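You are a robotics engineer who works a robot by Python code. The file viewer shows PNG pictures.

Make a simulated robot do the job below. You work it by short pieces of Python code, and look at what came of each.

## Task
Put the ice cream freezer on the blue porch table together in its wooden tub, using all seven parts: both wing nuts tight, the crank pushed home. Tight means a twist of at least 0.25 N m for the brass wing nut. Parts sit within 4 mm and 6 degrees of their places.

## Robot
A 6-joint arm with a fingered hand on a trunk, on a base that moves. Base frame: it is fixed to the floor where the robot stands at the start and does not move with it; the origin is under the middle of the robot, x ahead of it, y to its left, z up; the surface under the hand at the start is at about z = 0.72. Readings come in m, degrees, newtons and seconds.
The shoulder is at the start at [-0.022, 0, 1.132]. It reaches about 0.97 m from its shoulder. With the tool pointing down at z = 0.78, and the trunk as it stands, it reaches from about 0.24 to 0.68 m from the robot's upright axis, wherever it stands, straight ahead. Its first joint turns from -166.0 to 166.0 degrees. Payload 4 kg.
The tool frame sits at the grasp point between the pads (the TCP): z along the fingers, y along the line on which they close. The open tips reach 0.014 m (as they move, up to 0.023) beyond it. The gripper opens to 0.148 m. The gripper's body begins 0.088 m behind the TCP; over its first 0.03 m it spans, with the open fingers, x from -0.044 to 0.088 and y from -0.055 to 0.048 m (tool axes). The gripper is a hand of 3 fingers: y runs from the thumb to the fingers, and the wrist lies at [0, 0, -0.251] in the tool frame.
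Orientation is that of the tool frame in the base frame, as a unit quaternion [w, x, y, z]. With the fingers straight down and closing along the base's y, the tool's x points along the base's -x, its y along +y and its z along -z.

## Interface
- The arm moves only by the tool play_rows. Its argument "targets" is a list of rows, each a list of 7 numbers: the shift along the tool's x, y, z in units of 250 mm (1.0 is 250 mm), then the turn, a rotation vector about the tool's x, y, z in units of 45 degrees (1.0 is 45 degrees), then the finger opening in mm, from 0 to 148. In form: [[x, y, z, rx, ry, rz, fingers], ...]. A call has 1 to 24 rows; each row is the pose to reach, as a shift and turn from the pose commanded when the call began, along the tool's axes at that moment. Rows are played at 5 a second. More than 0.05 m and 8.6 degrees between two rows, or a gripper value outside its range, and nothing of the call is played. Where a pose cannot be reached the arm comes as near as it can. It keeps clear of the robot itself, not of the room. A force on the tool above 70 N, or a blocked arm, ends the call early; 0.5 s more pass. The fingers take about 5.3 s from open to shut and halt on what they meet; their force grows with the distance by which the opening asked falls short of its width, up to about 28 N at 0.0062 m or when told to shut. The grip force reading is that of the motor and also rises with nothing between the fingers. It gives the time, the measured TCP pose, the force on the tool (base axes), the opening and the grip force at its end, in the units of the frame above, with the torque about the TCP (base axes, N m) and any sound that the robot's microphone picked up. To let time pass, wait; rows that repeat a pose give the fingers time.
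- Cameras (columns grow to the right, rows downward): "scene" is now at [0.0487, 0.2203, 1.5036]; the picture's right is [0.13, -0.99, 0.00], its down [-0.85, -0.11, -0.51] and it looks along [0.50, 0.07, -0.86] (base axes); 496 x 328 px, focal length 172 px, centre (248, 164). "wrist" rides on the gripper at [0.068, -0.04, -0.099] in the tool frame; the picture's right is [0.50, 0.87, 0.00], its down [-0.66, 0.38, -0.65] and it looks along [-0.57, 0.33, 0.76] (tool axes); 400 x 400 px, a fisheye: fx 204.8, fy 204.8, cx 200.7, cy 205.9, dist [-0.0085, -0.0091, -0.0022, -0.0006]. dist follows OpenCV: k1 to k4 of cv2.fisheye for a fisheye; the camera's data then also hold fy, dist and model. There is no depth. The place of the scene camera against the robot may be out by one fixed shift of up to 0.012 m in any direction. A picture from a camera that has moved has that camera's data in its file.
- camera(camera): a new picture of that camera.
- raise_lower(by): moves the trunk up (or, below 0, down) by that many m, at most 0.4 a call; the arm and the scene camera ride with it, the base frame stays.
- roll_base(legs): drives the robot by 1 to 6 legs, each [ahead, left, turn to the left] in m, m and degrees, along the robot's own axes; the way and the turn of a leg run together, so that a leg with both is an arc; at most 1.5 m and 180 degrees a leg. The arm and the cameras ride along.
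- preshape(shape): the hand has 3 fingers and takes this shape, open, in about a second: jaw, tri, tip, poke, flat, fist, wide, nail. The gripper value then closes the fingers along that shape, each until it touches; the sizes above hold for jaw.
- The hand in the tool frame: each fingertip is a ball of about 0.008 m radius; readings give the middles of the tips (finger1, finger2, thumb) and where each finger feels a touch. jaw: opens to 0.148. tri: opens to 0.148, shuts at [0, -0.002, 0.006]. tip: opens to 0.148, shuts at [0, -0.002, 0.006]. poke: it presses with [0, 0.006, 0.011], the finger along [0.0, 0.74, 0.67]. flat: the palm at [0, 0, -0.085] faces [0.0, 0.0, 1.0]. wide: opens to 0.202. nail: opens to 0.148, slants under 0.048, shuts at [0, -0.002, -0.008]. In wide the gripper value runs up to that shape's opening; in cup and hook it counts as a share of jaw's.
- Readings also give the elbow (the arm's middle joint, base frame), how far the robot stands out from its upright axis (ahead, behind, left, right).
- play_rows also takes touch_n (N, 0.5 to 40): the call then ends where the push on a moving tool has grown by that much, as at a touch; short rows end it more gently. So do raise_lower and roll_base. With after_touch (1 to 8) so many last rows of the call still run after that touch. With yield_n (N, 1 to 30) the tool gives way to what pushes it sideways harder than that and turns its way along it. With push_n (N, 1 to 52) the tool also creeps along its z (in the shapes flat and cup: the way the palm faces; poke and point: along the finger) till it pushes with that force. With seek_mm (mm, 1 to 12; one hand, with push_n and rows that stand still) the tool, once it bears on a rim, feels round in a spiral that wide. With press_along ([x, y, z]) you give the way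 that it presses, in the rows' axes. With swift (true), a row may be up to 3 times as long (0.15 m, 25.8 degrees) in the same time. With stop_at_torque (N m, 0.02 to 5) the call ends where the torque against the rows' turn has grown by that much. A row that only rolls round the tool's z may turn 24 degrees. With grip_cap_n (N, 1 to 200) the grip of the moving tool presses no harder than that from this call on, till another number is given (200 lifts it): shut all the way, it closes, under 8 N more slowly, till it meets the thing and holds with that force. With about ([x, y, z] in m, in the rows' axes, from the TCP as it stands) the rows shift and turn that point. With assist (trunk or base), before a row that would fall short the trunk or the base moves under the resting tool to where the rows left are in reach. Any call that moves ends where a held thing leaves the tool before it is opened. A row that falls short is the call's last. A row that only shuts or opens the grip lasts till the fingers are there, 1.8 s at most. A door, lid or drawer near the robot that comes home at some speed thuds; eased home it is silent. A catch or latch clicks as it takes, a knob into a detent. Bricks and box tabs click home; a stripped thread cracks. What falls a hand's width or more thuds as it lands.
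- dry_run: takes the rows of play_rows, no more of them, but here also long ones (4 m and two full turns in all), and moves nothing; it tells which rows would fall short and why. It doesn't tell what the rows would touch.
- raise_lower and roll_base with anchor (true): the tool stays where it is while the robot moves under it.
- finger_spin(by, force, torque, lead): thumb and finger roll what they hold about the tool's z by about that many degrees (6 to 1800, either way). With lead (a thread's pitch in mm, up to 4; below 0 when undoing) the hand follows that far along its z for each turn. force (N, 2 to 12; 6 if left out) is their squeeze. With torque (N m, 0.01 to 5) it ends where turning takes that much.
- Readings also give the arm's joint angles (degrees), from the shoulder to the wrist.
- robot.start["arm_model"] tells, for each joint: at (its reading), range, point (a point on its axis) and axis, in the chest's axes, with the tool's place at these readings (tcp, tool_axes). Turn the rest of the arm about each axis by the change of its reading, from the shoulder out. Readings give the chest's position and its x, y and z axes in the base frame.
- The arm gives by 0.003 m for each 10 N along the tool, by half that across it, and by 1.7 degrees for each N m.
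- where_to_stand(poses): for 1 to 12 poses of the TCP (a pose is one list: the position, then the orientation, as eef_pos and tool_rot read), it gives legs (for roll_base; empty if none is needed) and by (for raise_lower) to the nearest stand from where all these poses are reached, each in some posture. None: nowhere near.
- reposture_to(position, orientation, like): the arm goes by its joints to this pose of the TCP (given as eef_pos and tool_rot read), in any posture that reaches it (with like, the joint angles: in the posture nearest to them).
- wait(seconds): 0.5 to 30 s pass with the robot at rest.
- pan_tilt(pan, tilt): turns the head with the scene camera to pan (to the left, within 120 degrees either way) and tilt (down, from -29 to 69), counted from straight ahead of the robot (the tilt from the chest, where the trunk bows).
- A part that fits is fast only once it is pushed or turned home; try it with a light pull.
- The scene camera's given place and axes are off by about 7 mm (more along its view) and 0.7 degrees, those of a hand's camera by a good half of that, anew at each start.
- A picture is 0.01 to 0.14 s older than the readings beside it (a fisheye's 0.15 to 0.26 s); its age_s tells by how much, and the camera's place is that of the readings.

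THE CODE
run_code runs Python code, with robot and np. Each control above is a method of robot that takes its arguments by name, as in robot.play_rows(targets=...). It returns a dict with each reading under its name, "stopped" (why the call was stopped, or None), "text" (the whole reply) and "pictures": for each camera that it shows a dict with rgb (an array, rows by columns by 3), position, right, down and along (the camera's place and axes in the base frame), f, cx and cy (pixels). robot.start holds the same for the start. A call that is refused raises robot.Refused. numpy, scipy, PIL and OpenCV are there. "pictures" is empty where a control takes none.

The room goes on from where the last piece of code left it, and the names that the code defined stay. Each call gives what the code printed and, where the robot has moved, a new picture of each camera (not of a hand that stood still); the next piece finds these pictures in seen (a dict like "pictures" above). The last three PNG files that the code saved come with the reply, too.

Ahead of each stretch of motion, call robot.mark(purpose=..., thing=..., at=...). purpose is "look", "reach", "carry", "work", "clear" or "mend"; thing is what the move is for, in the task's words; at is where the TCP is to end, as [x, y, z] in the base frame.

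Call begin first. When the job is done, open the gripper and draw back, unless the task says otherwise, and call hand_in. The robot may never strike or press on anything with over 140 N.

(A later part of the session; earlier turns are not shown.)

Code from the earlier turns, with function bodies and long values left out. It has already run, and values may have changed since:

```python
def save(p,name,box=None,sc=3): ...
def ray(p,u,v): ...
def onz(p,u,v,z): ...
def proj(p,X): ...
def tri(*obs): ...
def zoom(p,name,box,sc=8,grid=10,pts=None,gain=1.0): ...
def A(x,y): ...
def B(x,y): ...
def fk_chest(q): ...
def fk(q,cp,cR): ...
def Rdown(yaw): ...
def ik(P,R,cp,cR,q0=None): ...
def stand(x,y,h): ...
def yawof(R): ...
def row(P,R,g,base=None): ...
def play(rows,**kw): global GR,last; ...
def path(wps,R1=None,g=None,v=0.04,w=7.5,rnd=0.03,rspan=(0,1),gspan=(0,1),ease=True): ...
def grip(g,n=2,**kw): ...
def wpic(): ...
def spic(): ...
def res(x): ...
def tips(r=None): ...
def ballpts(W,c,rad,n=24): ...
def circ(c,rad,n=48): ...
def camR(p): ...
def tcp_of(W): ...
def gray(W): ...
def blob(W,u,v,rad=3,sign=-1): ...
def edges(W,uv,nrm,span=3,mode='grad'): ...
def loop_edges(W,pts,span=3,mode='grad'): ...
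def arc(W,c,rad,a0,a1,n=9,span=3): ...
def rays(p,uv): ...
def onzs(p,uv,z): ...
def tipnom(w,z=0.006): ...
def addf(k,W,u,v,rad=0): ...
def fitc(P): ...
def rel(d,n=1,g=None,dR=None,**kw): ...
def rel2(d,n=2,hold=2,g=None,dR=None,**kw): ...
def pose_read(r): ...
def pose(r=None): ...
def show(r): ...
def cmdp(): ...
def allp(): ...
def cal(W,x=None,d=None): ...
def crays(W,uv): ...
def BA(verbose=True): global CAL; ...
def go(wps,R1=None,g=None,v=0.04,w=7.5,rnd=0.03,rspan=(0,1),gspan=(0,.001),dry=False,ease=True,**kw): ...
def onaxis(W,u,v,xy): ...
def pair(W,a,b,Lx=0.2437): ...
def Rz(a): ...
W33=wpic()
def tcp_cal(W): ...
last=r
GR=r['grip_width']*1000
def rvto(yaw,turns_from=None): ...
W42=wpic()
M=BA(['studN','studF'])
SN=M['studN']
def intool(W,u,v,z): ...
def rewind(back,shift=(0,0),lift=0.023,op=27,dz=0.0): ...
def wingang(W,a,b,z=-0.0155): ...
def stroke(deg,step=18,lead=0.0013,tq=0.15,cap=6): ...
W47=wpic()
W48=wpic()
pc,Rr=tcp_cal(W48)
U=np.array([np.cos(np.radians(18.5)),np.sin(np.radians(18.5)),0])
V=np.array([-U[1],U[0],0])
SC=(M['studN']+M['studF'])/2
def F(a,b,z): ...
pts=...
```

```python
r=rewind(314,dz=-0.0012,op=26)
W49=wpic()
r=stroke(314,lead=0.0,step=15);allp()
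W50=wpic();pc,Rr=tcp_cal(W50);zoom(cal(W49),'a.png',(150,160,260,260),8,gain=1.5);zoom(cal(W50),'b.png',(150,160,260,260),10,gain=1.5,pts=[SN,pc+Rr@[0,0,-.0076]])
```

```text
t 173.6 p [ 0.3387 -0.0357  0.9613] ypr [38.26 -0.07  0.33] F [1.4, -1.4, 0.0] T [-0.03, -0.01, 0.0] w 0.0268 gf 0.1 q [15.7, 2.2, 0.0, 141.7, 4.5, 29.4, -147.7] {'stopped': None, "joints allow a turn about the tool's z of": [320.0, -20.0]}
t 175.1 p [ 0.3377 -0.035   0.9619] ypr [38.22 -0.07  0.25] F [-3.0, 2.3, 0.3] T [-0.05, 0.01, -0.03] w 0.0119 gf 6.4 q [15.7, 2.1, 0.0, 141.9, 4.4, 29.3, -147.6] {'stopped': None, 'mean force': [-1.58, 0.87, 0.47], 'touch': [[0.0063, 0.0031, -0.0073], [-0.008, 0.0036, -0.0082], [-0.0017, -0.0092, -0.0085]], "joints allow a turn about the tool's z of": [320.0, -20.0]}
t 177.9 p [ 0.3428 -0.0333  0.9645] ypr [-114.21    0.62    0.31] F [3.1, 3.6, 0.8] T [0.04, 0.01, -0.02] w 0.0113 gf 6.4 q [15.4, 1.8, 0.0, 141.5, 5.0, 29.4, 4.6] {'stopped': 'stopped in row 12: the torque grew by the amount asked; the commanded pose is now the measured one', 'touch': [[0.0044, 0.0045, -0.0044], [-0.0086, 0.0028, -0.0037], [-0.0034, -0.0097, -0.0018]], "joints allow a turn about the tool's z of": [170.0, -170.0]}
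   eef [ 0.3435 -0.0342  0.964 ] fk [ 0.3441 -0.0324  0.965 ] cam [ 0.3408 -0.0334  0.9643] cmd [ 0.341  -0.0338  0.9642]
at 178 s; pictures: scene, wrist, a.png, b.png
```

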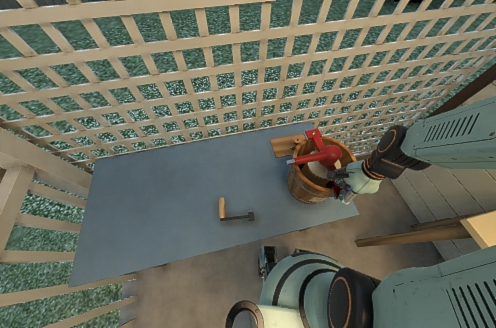

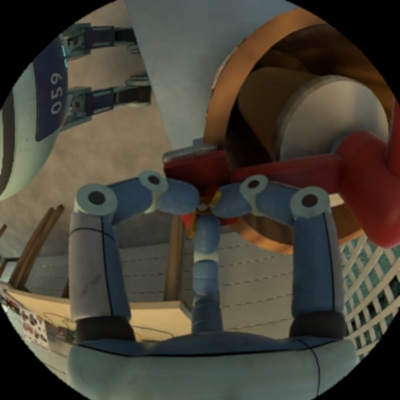

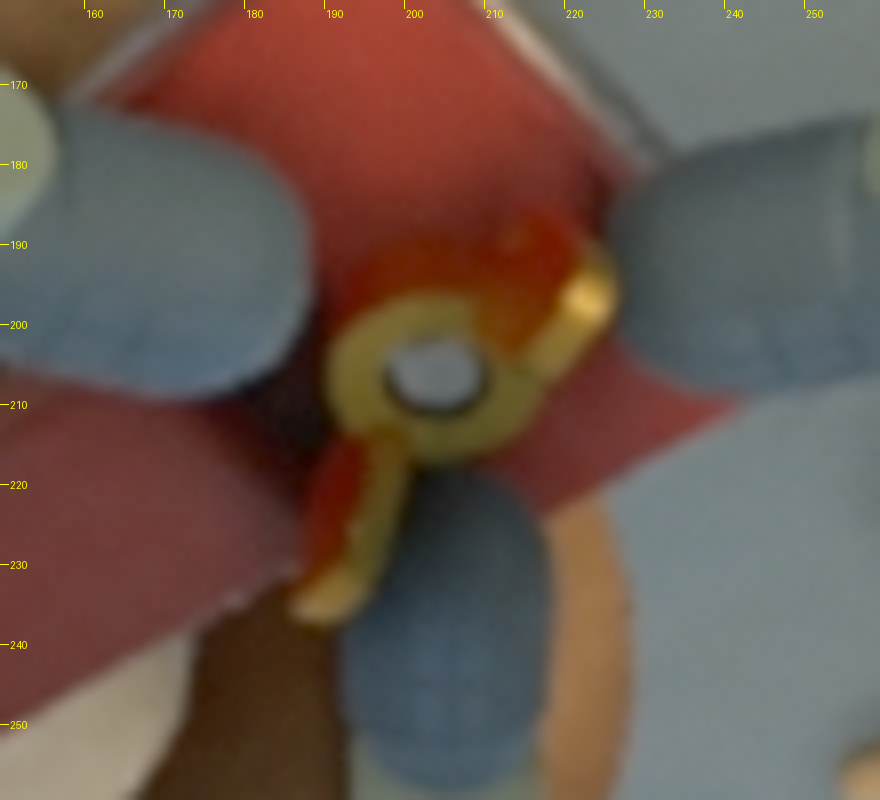

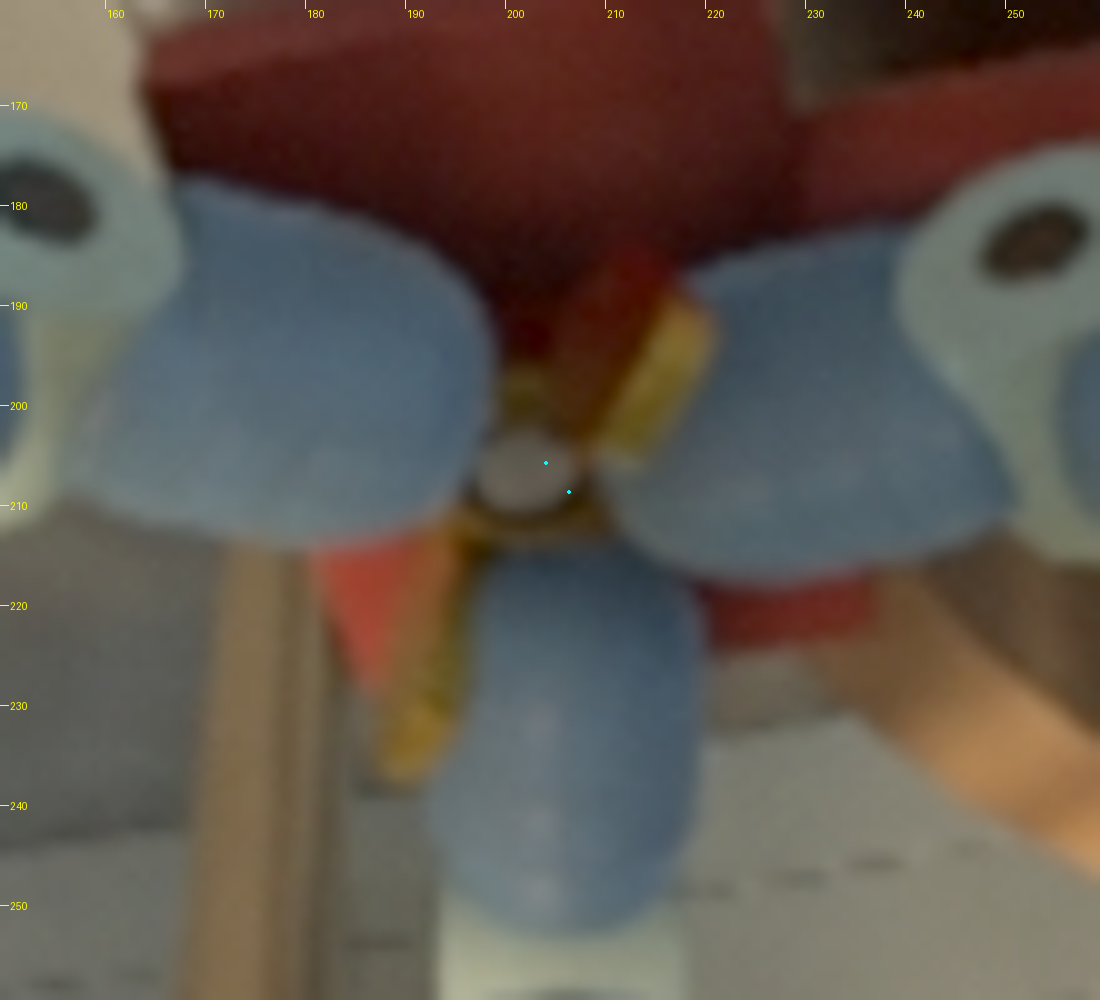

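```python
def tq(n=6):
    L=[robot.camera(camera='scene') for _ in range(n)]
    if 'ft_torque' not in L[0]: return None
    return np.mean([l['ft_torque'] for l in L],axis=0),np.mean([l['wrist_force'] for l in L],axis=0)
print(tq(3))
def turn(deg,step=4,to=None,tqs=0.3,hold=2,**kw):
    n=int(np.ceil(abs(deg)/step));d=np.zeros(3) if to is None else pose()[1].T@(np.array(to)-cmdp())
    rows=[[*(d*min(1,(i+1)/2)/.25),0,0,deg*(i+1)/n/45,GR] for i in range(n)]
    return play(rows+[rows[-1]]*hold,stop_at_torque=tqs,**kw)
r=turn(24,4,to=[0.3395,-0.035,0.9632],tqs=0.3);allp()
W51=wpic();zoom(cal(W51),'b.png',(150,160,260,260),10,gain=1.5)
```

```text
None
t 179.6 p [ 0.3434 -0.0346  0.9641] ypr [-137.93    0.61    0.22] F [6.4, 3.5, 2.9] T [0.01, -0.04, -0.01] w 0.0124 gf 5.7 q [15.6, 1.8, 0.0, 141.7, 4.8, 29.2, 28.3] {'stopped': None, 'mean force': [6.76, 4.23, 2.75], 'touch': [[0.0061, 0.0058, -0.0043], [-0.0102, 0.0018, -0.0048], [-0.0029, -0.0105, -0.0031]], "joints allow a turn about the tool's z of": [140.0, -200.0]}
   eef [ 0.3442 -0.0345  0.9653] fk [ 0.3429 -0.0335  0.9635] cam [ 0.3432 -0.0359  0.9636] cmd [ 0.3402 -0.035   0.9631]
at 180 s; pictures: scene, wrist, b.png
```

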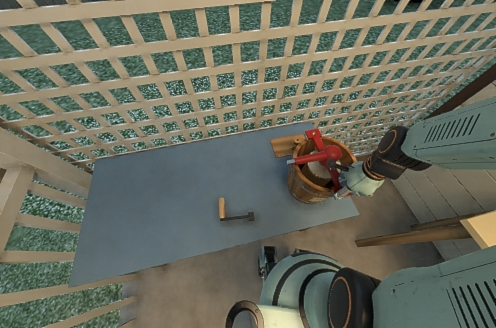

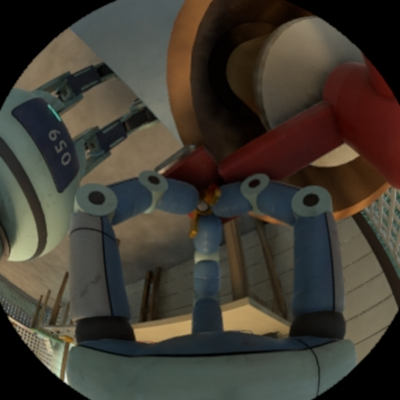

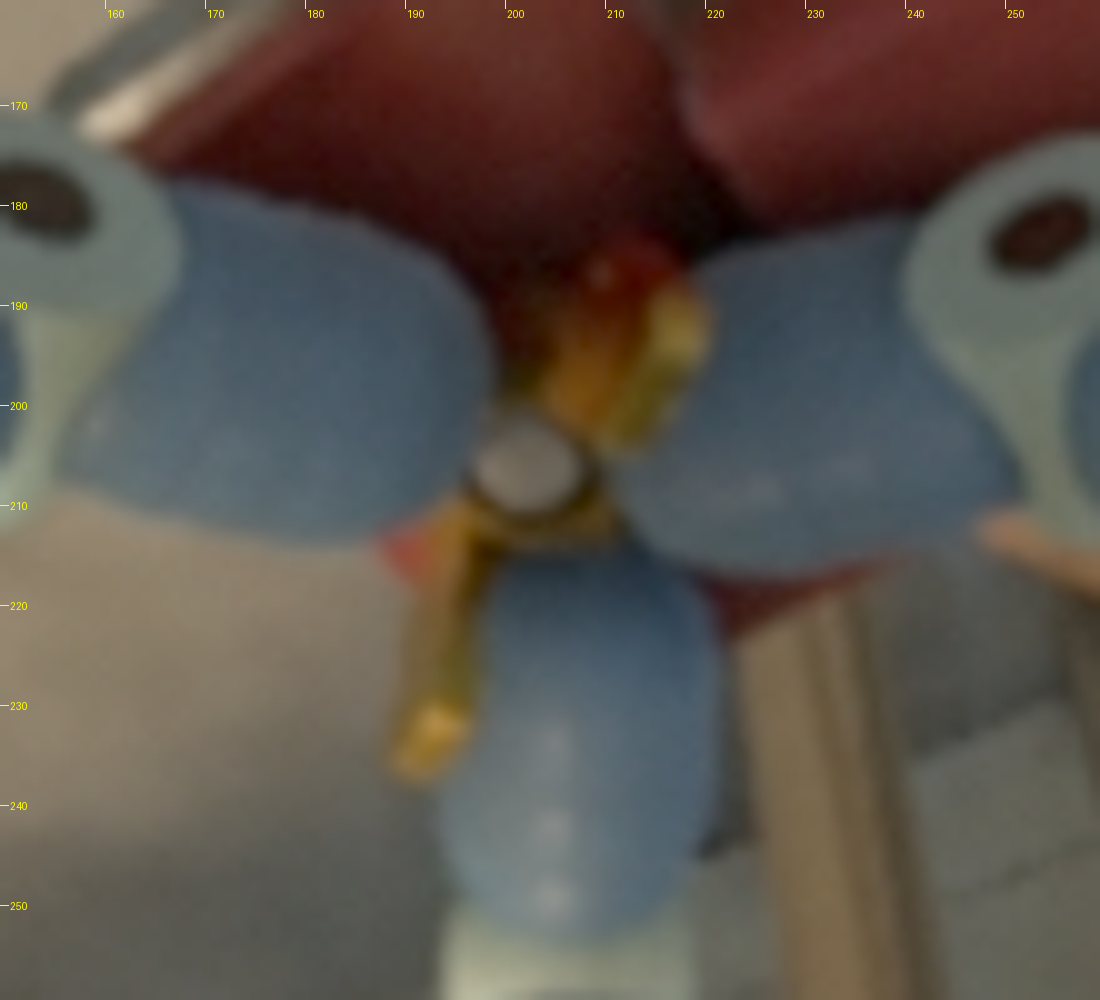

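```python
pc,Rr=tcp_cal(W51);nt=intool(W51,202,206.3,pc[2]-SN[2]);print(nt,pose()[1].T@(SN-pose()[0]))
nt=np.array([-.0028,-.002,0]);to=SN-pose()[1]@nt;to[2]=0.9642;print(to)
r=turn(136,8,to=to,tqs=0.15,about=list(nt));allp()
W52=wpic();zoom(cal(W52),'b.png',(150,160,260,260),10,gain=1.5)
```

```text
[-0.0027 -0.0014 -0.0035] [-0.0033 -0.002  -0.003 ]
[ 0.3431 -0.035   0.9642]
t 183.6 p [ 0.337  -0.0376  0.9644] ypr [85.7  -0.31 -0.46] F [-0.3, -1.1, -0.6] T [-0.04, -0.01, 0.03] w 0.0119 gf 5.7 q [16.5, 1.4, 0.0, 142.2, 5.1, 29.2, 163.6] {'stopped': None, 'mean force': [1.88, 2.86, 0.08], 'touch': [[0.0034, 0.0021, -0.0042], [-0.0085, 0.0006, -0.0027], [-0.0033, -0.011, -0.0026]], "joints allow a turn about the tool's z of": [10.0, -330.0]}
   eef [ 0.3374 -0.0368  0.9637] fk [ 0.3365 -0.0378  0.9652] cam [ 0.337  -0.038   0.9642] cmd [ 0.3371 -0.038   0.9639]
at 184 s; pictures: scene, wrist, b.png
```

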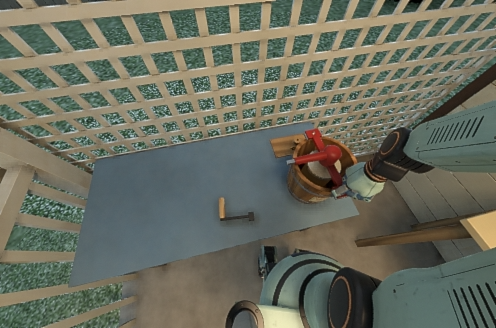

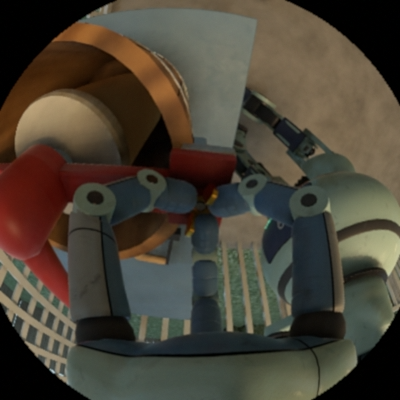

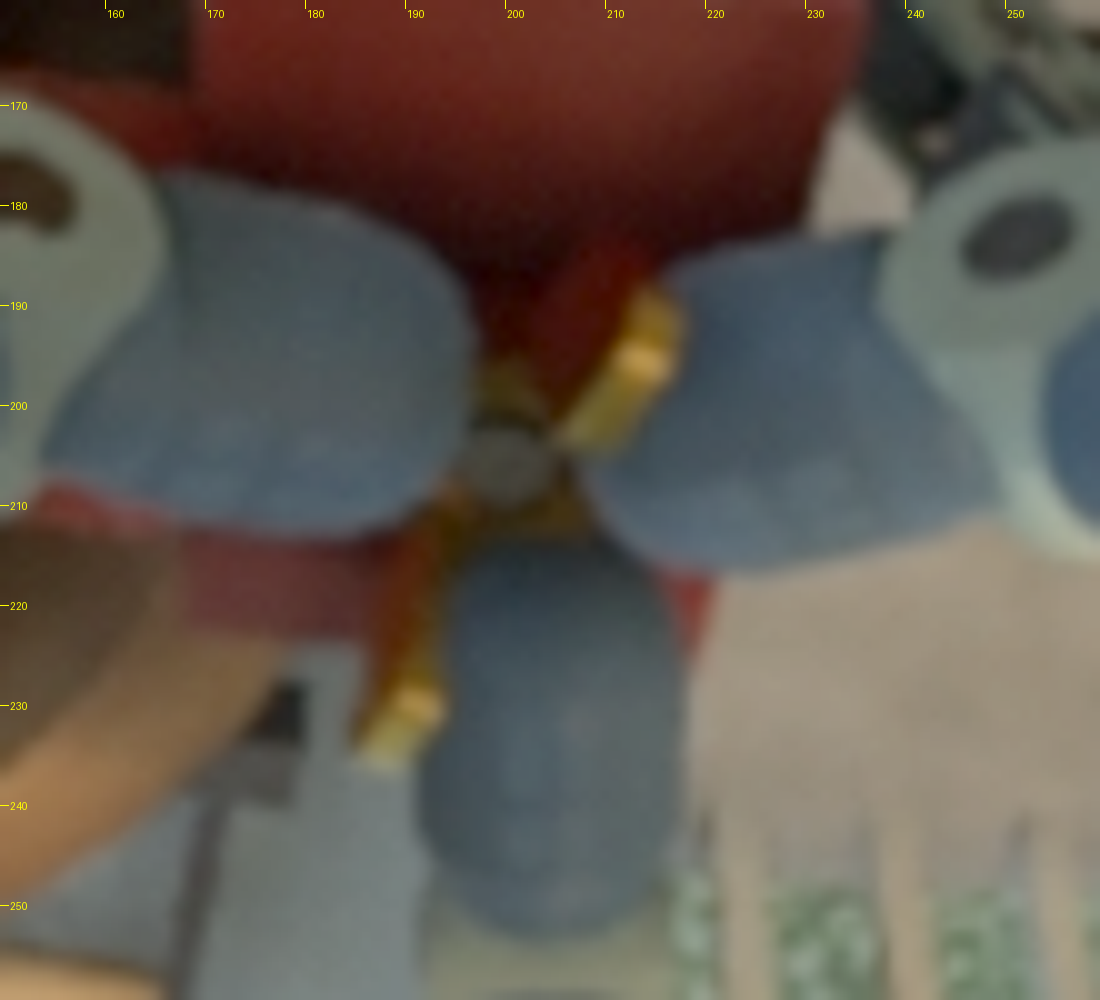

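```python
print(wingang(W52,(215.5,191),(188,234),z=-.011))
sh=pose()[1].T@(SN-cmdp())
r=rewind(190,shift=sh[:2],dz=0.002,op=26,lift=0.02);allp()
W53=wpic();pc,Rr=tcp_cal(W53)
zoom(cal(W53),'a.png',(170,170,240,245),14,gain=1.7);zoom(cal(W49),'b.png',(170,170,240,245),14,gain=1.7)
```

```text
(np.float64(-4.7831164870455245), array([-0.0031, -0.0023, -0.011 ]))
t 187.8 p [ 0.3398 -0.0359  0.9625] ypr [-84.3    0.62   0.25] F [0.8, 0.6, 1.4] T [0.02, -0.03, 0.02] w 0.0256 gf 0.2 q [16.1, 2.1, 0.0, 141.7, 5.4, 29.4, -26.3] {'stopped': None, 'touch': [[0.0176, 0.01, -0.0066], None, None], "joints allow a turn about the tool's z of": [200.0, -140.0]}
   eef [ 0.3404 -0.0351  0.9628] fk [ 0.3388 -0.0356  0.9633] cam [ 0.3403 -0.0371  0.9614] cmd [ 0.3398 -0.0358  0.9619]
at 188 s; pictures: scene, wrist, a.png, b.png
```

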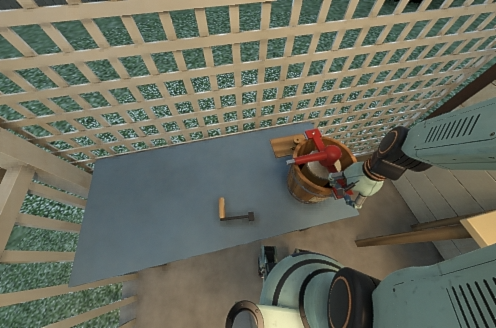

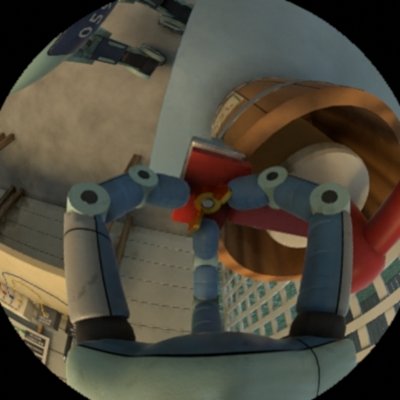

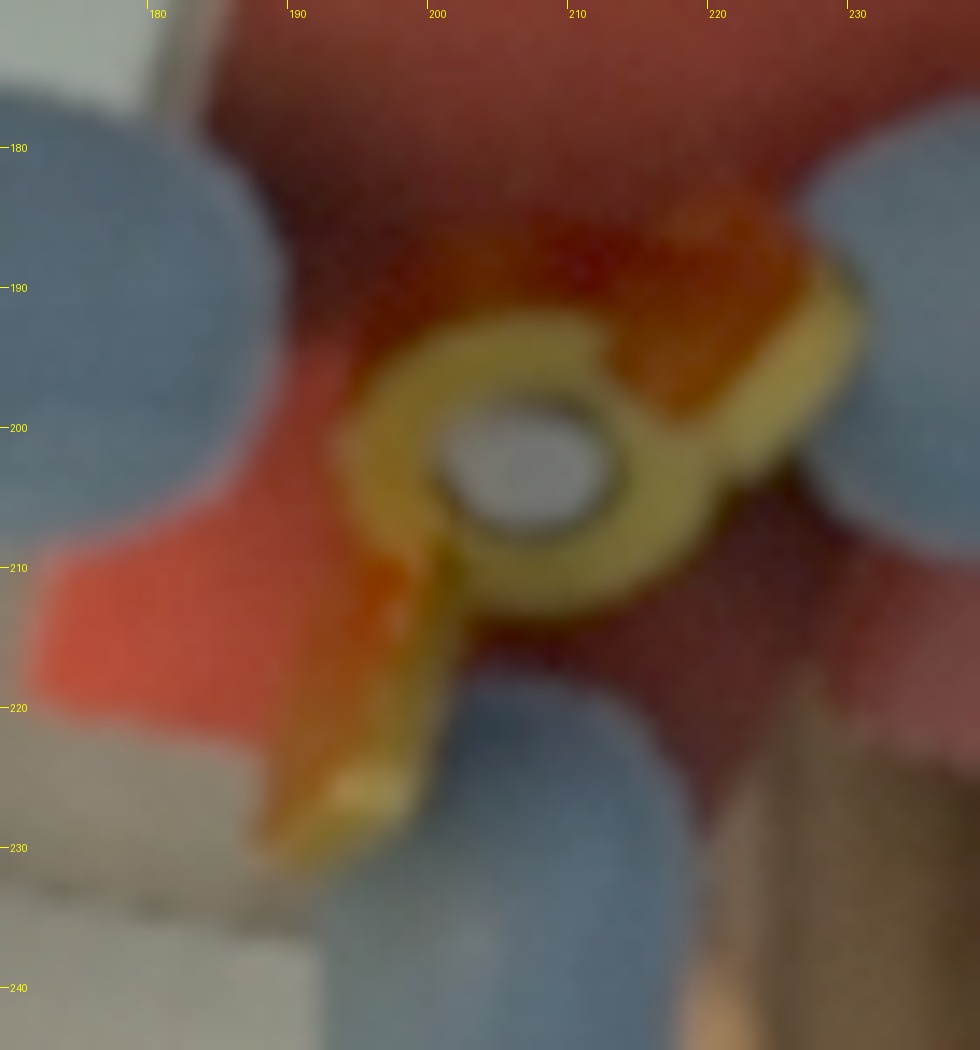

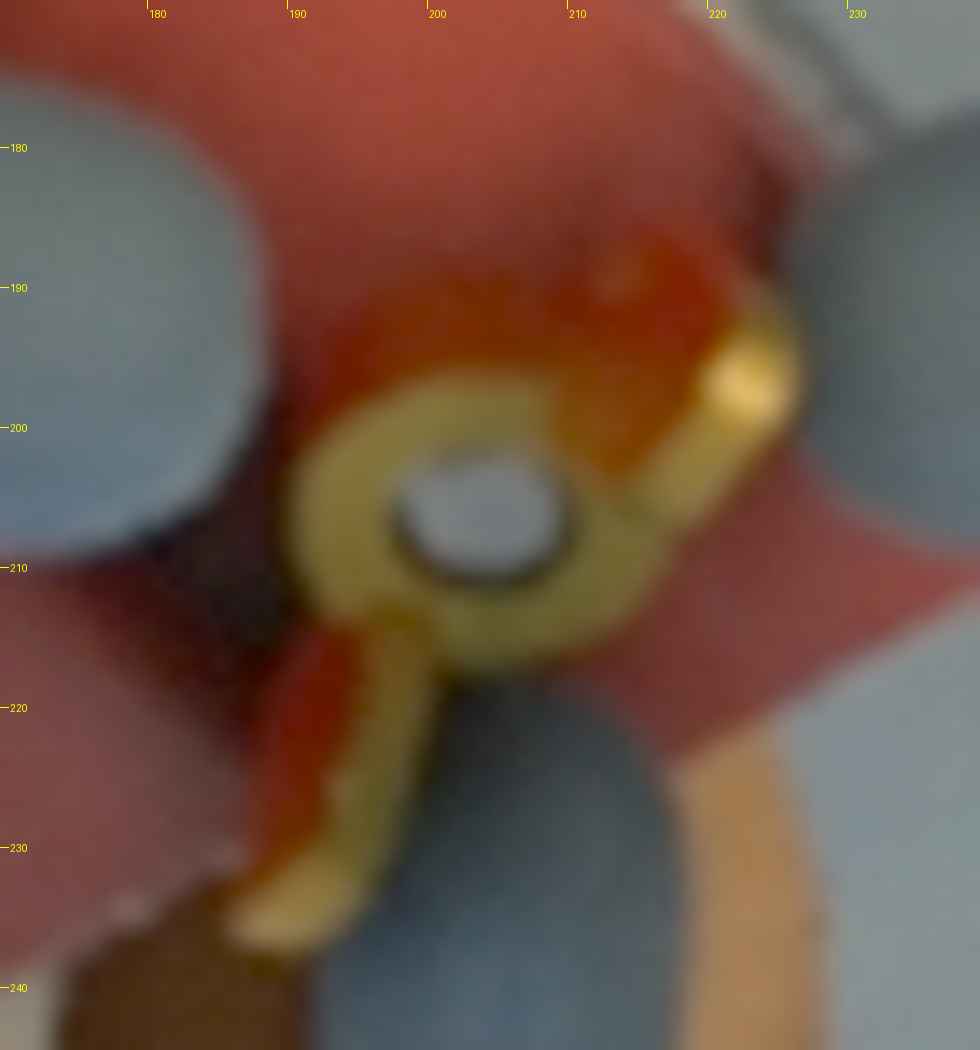

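```python
pc,Rr=tcp_cal(W53);nt0=intool(W53,207,203.2,pc[2]-SN[2]);print(nt0)
nt=np.array([-.0008,-.0018,0]);sh=(nt0-nt)[:2];print(sh)
r=play([[sh[0]/.25,sh[1]/.25,0,0,0,4/45,26],[sh[0]/.25,sh[1]/.25,0,0,0,4/45,0]],grip_cap_n=7)
W54=wpic()
r=turn(176,8,tqs=0.18,about=list(nt));allp()
W55=wpic();zoom(cal(W54),'a.png',(150,160,260,260),8,gain=1.5);zoom(cal(W55),'b.png',(150,160,260,260),10,gain=1.5)
```

```text
[ 0.0025 -0.001  -0.0057]
[0.0033 0.0008]
t 189.2 p [ 0.3406 -0.0328  0.9626] ypr [-88.31   0.67   0.35] F [0.8, -1.2, 0.9] T [0.0, 0.01, -0.03] w 0.0155 gf 5.6 q [15.4, 2.1, 0.0, 141.7, 5.4, 29.2, -21.6] {'stopped': None, 'touch': [[0.0115, 0.0006, -0.0103], [-0.0077, 0.005, -0.0075], [-0.0021, -0.0097, -0.0066]], "joints allow a turn about the tool's z of": [190.0, -150.0]}
t 194.5 p [ 0.3383 -0.0343  0.9632] ypr [95.94 -0.19 -0.87] F [1.4, -5.8, 2.3] T [0.01, -0.14, 0.04] w 0.0127 gf 7.0 q [15.7, 1.4, 0.0, 142.5, 5.1, 28.5, 154.1] {'stopped': None, 'mean force': [1.36, -5.73, 3.02], 'touch': [[0.007, 0.0028, -0.005], [-0.0096, 0.0028, -0.0065], [-0.0013, -0.0126, -0.0033]], "joints allow a turn about the tool's z of": [20.0, -320.0]}
   eef [ 0.3381 -0.0344  0.9631] fk [ 0.3387 -0.0349  0.9639] cam [ 0.3381 -0.0337  0.9625] cmd [ 0.3371 -0.0343  0.962 ]
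at 195 s; pictures: scene, wrist, a.png, b.png
```

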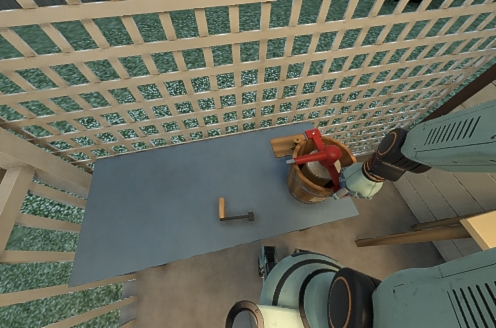

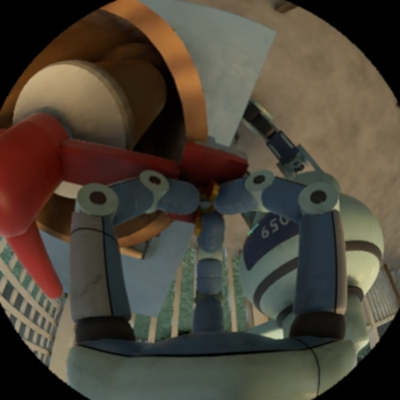

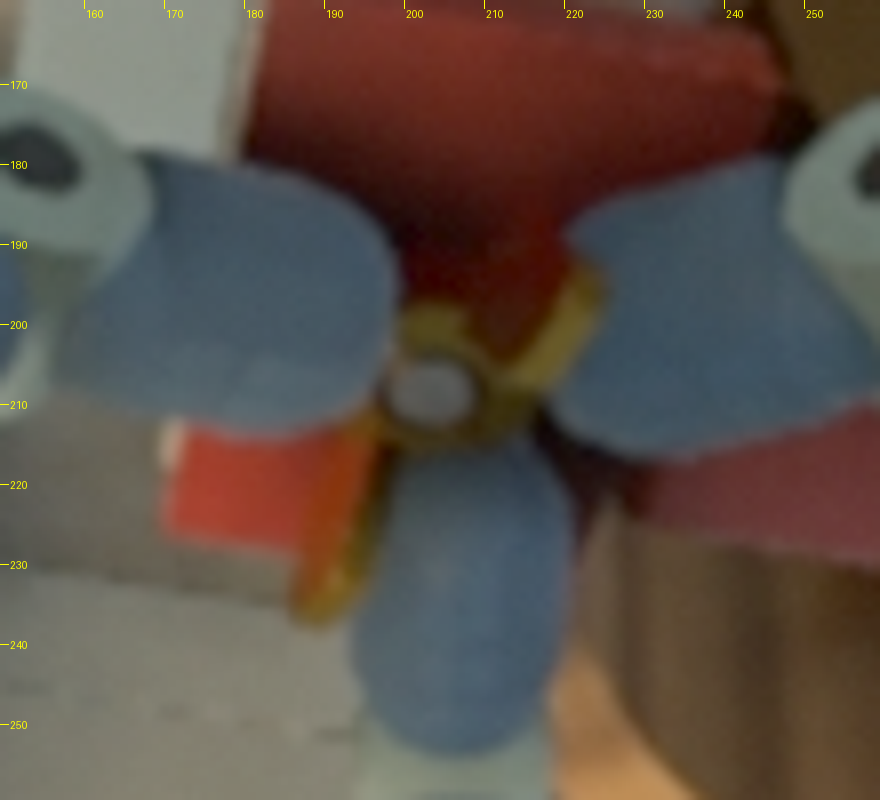

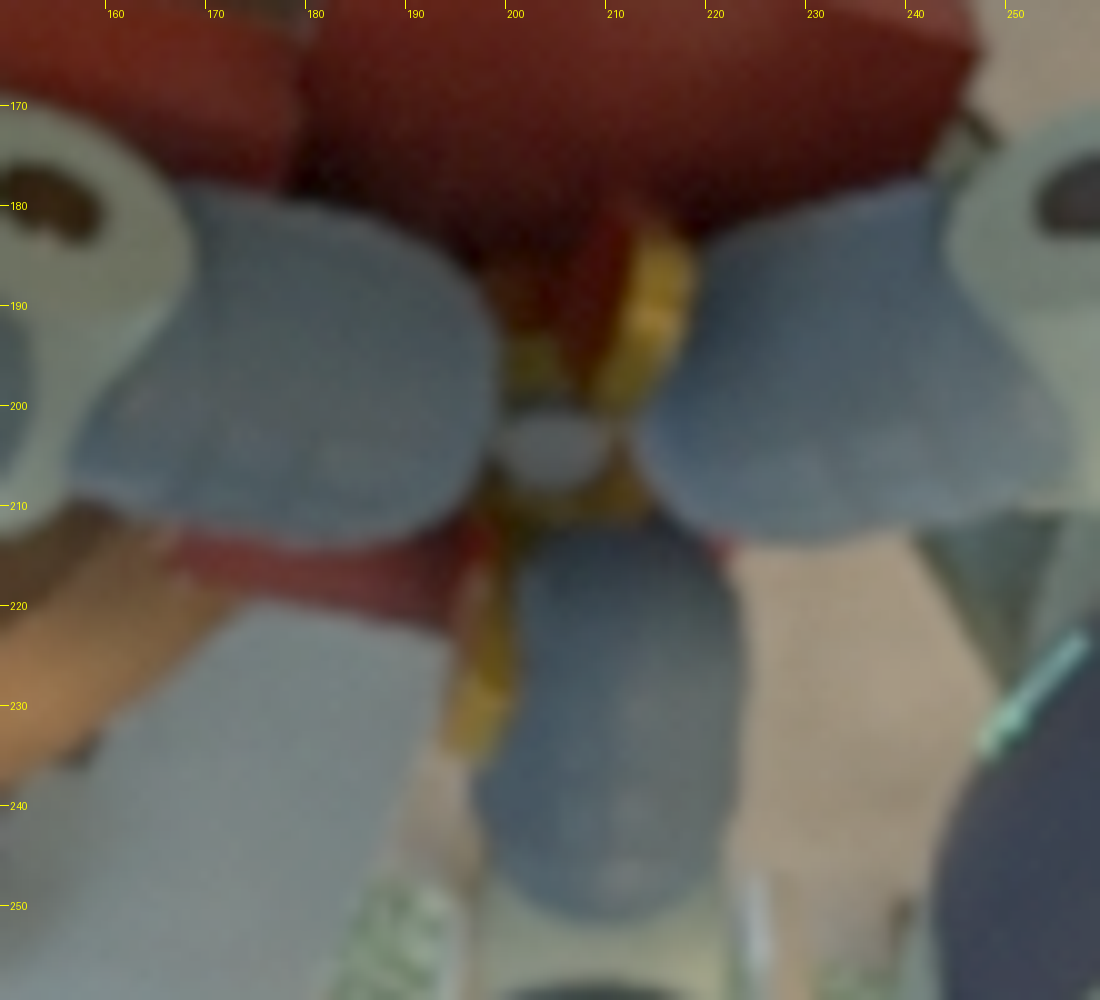

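```python
r=turn(14,4,tqs=0.3,about=list(nt));allp()
W56=wpic();zoom(cal(W56),'b.png',(150,160,260,260),10,gain=1.5)
```

```text
t 195.8 p [ 0.3372 -0.0342  0.9629] ypr [81.58 -0.38 -0.65] F [3.2, -2.8, 2.7] T [-0.06, -0.08, 0.04] w 0.0126 gf 8.0 q [15.7, 1.4, 0.0, 142.6, 5.1, 28.6, 168.4] {'stopped': None, 'mean force': [2.62, -2.36, 1.69], 'touch': [[0.0075, 0.0023, -0.0055], [-0.0088, 0.0021, -0.0064], [-0.0012, -0.0107, -0.0025]], "joints allow a turn about the tool's z of": [0.0, -340.0]}
   eef [ 0.3384 -0.0336  0.9632] fk [ 0.3373 -0.0341  0.9635] cam [ 0.3358 -0.0349  0.962 ] cmd [ 0.3364 -0.0342  0.9622]
at 196 s; pictures: scene, wrist, b.png
```

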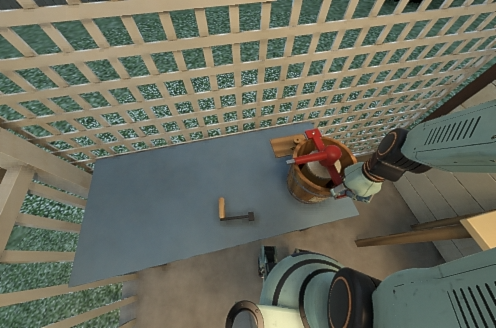

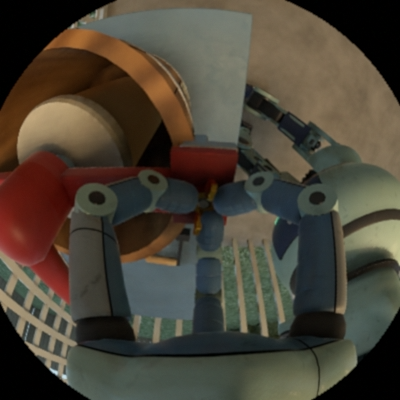

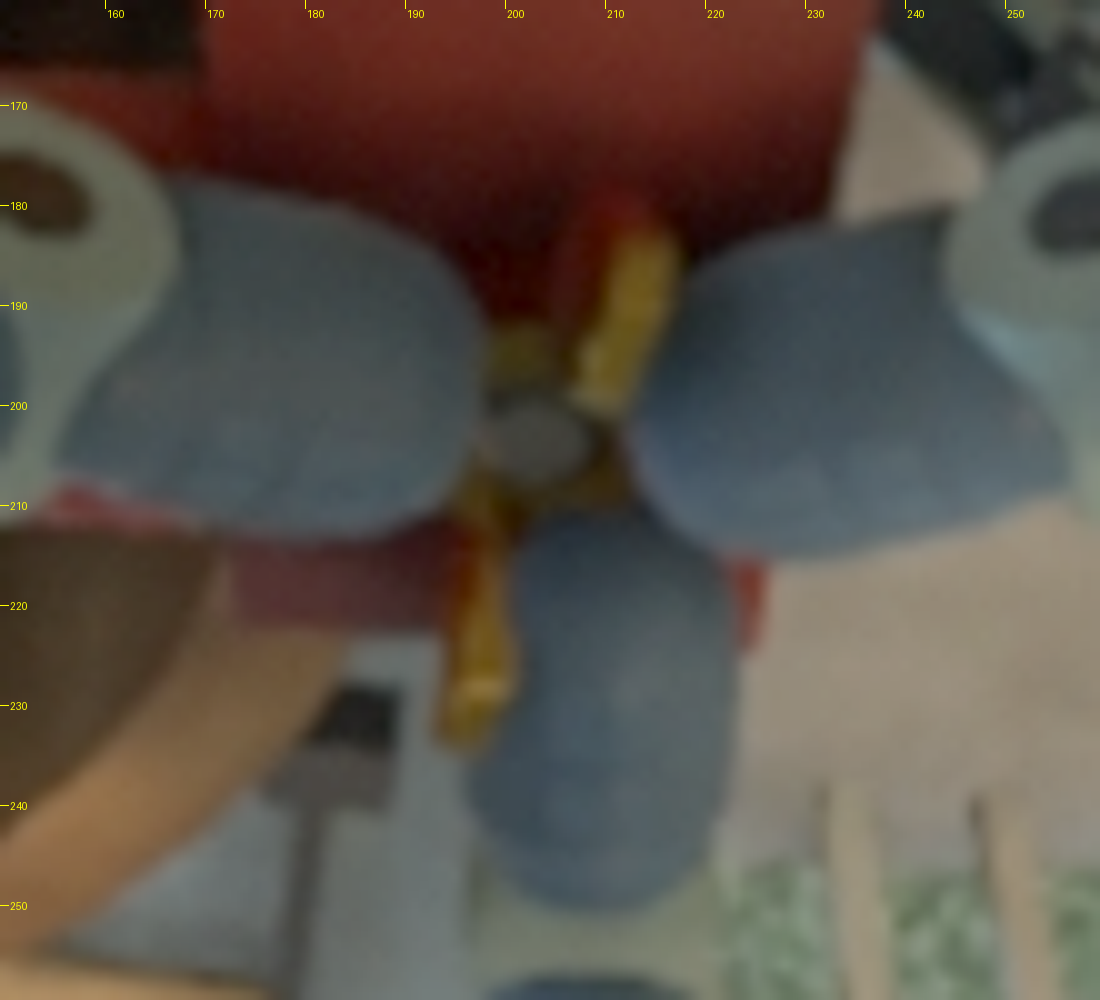

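```python
def urow(P,R,g,base,nom):
    a=row(P,R,g,base);rv=np.array(a[3:6])*45;n=np.linalg.norm(rv)
    if n>1e-6:
        c=[rv+k*360*rv/n for k in(-1,0,1)];rv=min(c,key=lambda x:np.linalg.norm(x-[0,0,nom]))
    a[3:6]=list(rv/45);return a
def rewind(back,stud,z,nt=(0,0,0),lift=0.02,op=26):
    p,R=pose();base=(cmdp(),R);y0=yawof(R)[0];n=int(np.ceil(back/23.5))
    P=np.r_[(stud-Rdown(y0+back)@np.array(nt))[:2],z];up=P+[0,0,lift]
    rows=[[0,0,0,0,0,0,op],urow(base[0]+[0,0,lift*.55],R,op,base,0),urow(up,Rdown(y0),op,base,0),urow(up,Rdown(y0),op,base,0)]
    rows+=[urow(up,Rdown(y0+back*(i+1)/n),op,base,-back*(i+1)/n) for i in range(n)]
    rows+=[urow(P+[0,0,lift*k],Rdown(y0+back),op,base,-back) for k in(1,.7,.3,0)]
    return play(rows)
def spin(deg,nt,step=14,tqs=0.2,lead=0.0):
    n=int(np.ceil(deg/step))
    return play([[0,0,lead*deg/360*(i+1)/n/.25,0,0,deg*(i+1)/n/45,GR] for i in range(n)],stop_at_torque=tqs,about=[float(x) for x in nt])
wa=wingang(W56,(214.5,185),(195.5,233),z=-.012);print(wa)
nt=np.array([0.0008,-0.0003,0])
r=rewind(300-wa[0],SN,0.962,nt);allp()
W57=wpic();zoom(cal(W57),'a.png',(170,170,240,245),14,gain=1.7)
r=grip(0,1,grip_cap_n=7)
r=spin(312,nt);allp()
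W58=wpic();zoom(cal(W58),'b.png',(150,160,260,260),10,gain=1.5)
```

```text
(np.float64(-14.113436487762277), array([ 0.0008, -0.0022, -0.012 ]))
t 201.6 p [ 0.3389 -0.0339  0.9614] ypr [35.8  -0.08  0.49] F [-0.6, -0.2, 0.5] T [0.02, -0.02, 0.02] w 0.0258 gf 0.0 q [15.4, 2.3, 0.0, 141.7, 4.6, 29.5, -145.1] {'stopped': None, 'touch': [None, [-0.0221, 0.005, -0.0045], None], "joints allow a turn about the tool's z of": [310.0, -30.0]}
   eef [ 0.3388 -0.0335  0.9617] fk [ 0.3384 -0.0333  0.9612] cam [ 0.3395 -0.0348  0.9612] cmd [ 0.3403 -0.0338  0.9621]
t 202.7 p [ 0.3404 -0.0334  0.9614] ypr [35.76 -0.11  0.4 ] F [0.0, 0.3, -0.2] T [0.0, 0.0, -0.01] w 0.0146 gf 7.2 q [15.3, 2.4, 0.0, 141.6, 4.5, 29.4, -144.9] {'stopped': None, 'mean force': [-0.3, 0.41, 0.58], 'touch': [[0.008, 0.0029, -0.0061], [-0.0076, 0.0089, -0.0051], [0.0031, -0.01, -0.006]], "joints allow a turn about the tool's z of": [310.0, -30.0]}
t 203.6 p [ 0.3411 -0.0332  0.9621] ypr [23.98 -0.55  0.49] F [-0.9, 1.5, 2.5] T [0.15, -0.16, 0.01] w 0.0129 gf 7.0 q [15.5, 2.2, 0.0, 141.5, 5.5, 29.3, -134.1] {'stopped': 'stopped in row 3: the torque grew by the amount asked; the commanded pose is now the measured one', 'touch': [[0.0089, 0.0018, -0.0034], [-0.0113, 0.0094, -0.0027], [0.0027, -0.0101, -0.005]], "joints allow a turn about the tool's z of": [300.0, -40.0]}
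   eef [ 0.3418 -0.0327  0.9628] fk [ 0.3416 -0.0326  0.9625] cam [ 0.34   -0.0344  0.9611] cmd [ 0.3422 -0.0328  0.962 ]
at 204 s; pictures: scene, wrist, a.png, b.png
```

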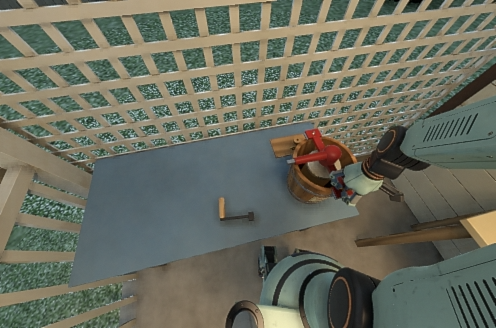

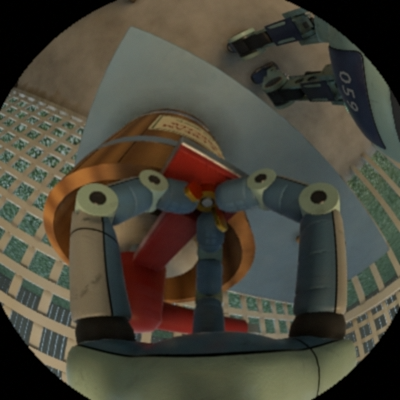

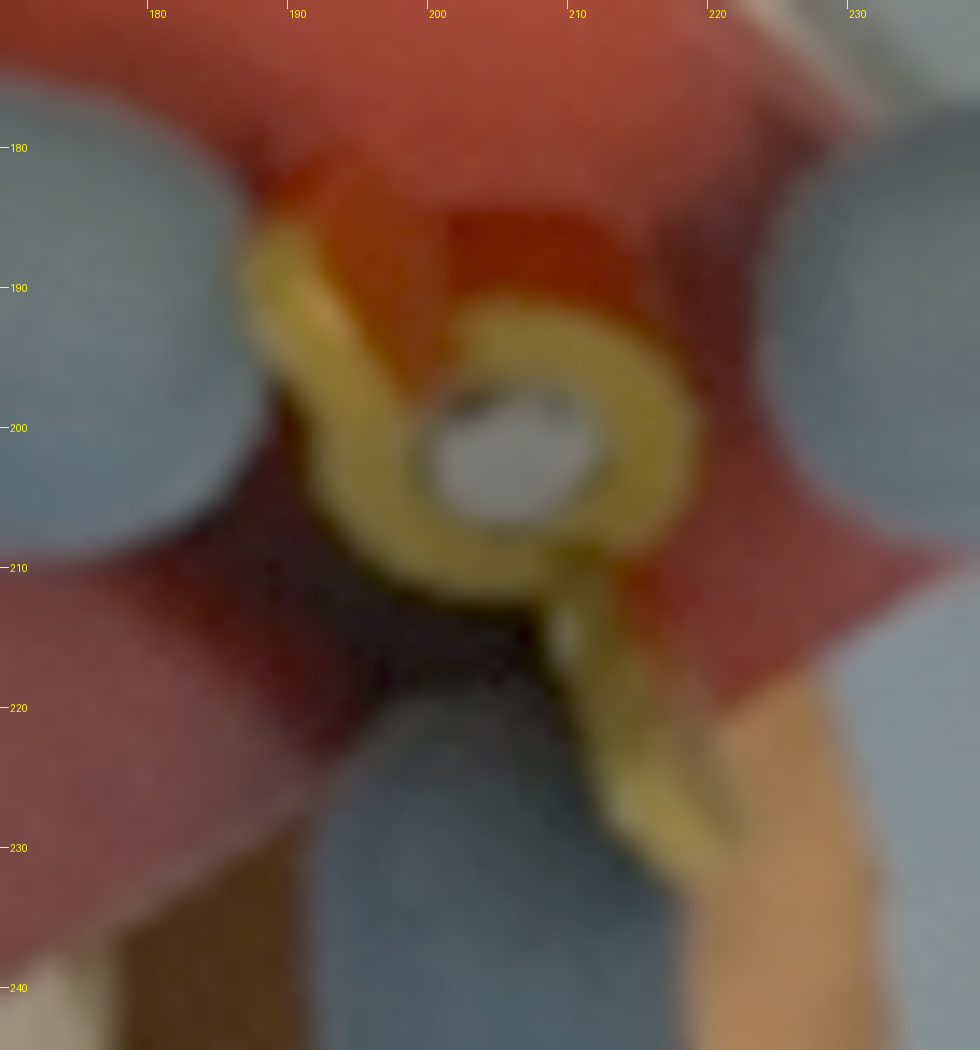

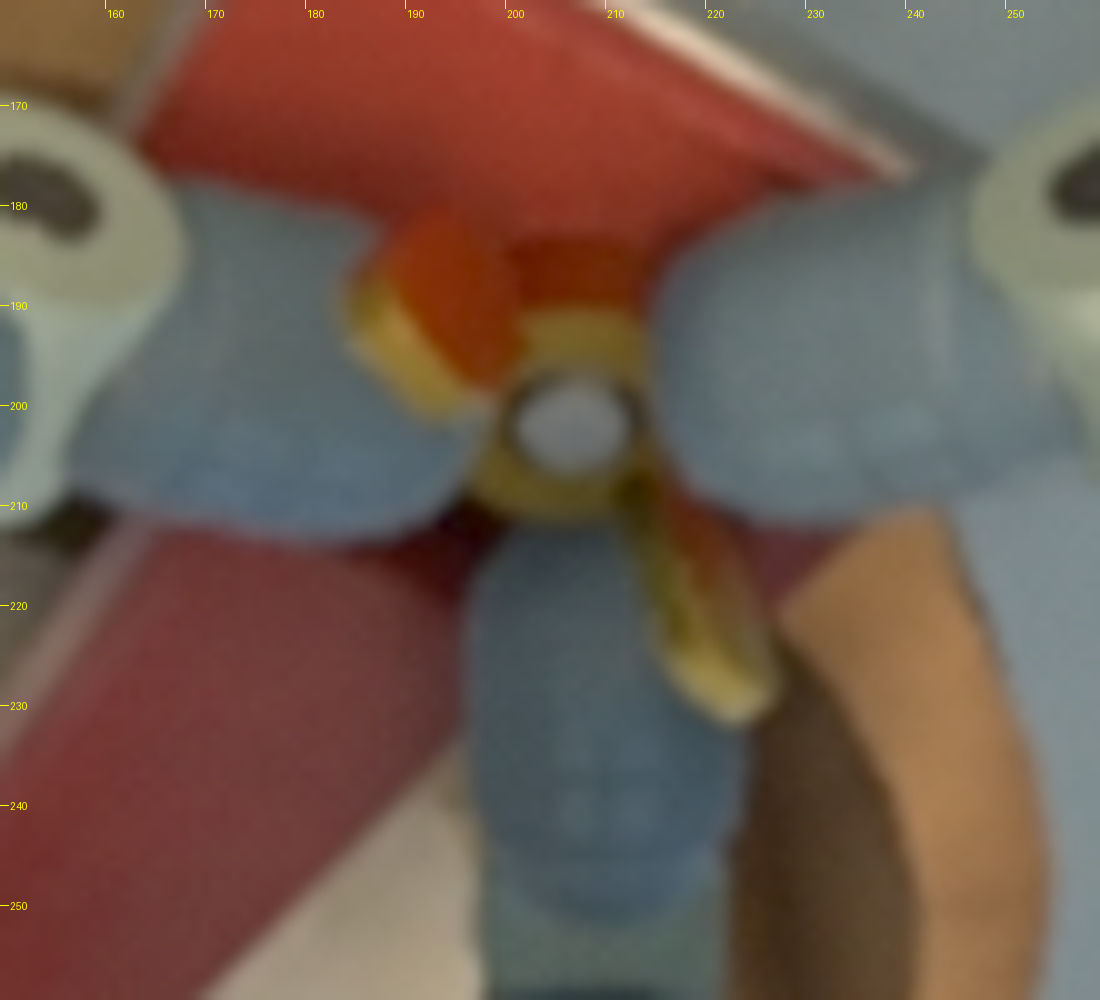

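```python
def spin(deg,stud,z,nt,step=14,tqs=0.2,pre=2,hold=0):
    p,R=pose();base=(cmdp(),R);y0=yawof(R)[0];n=int(np.ceil(deg/step));nt=np.array(nt,float)
    b2=(base[0]+R@nt,R);P=np.r_[stud[:2],z]
    rows=[urow(P,Rdown(y0),GR,b2,0)]*pre+[urow(P,Rdown(y0-deg*(i+1)/n),GR,b2,deg*(i+1)/n) for i in range(n)]
    return play(rows+[rows[-1]]*hold,stop_at_torque=tqs,about=[float(x) for x in nt])
nt=np.array([0.0018,-0.0006,0])
SNc=np.array([0.3396,-0.035,0.967])
r=spin(298,SNc,0.9648,nt,step=14);allp()
W59=wpic();zoom(cal(W59),'b.png',(150,160,260,260),10,gain=1.5)
```

```text
t 210.1 p [ 0.3431 -0.0357  0.9619] ypr [120.59  -0.28   0.93] F [7.0, -1.3, -0.2] T [0.08, 0.18, 0.38] w 0.0085 gf 6.8 q [14.9, 2.8, 0.0, 140.5, 2.8, 30.6, 132.3] {'stopped': 'stopped in row 22: the held thing left the tool; the commanded pose is now the measured one', 'touch': [[0.0216, 0.0013, -0.0125], [-0.0112, 0.0068, -0.0065], [0.0028, -0.0047, -0.0055]], "joints allow a turn about the tool's z of": [40.0, -300.0]}
   eef [ 0.3439 -0.0348  0.9621] fk [ 0.3428 -0.0362  0.9625] cam [ 0.3427 -0.0361  0.9612] cmd [ 0.341  -0.035   0.9636]
at 210 s; pictures: scene, wrist, b.png
```

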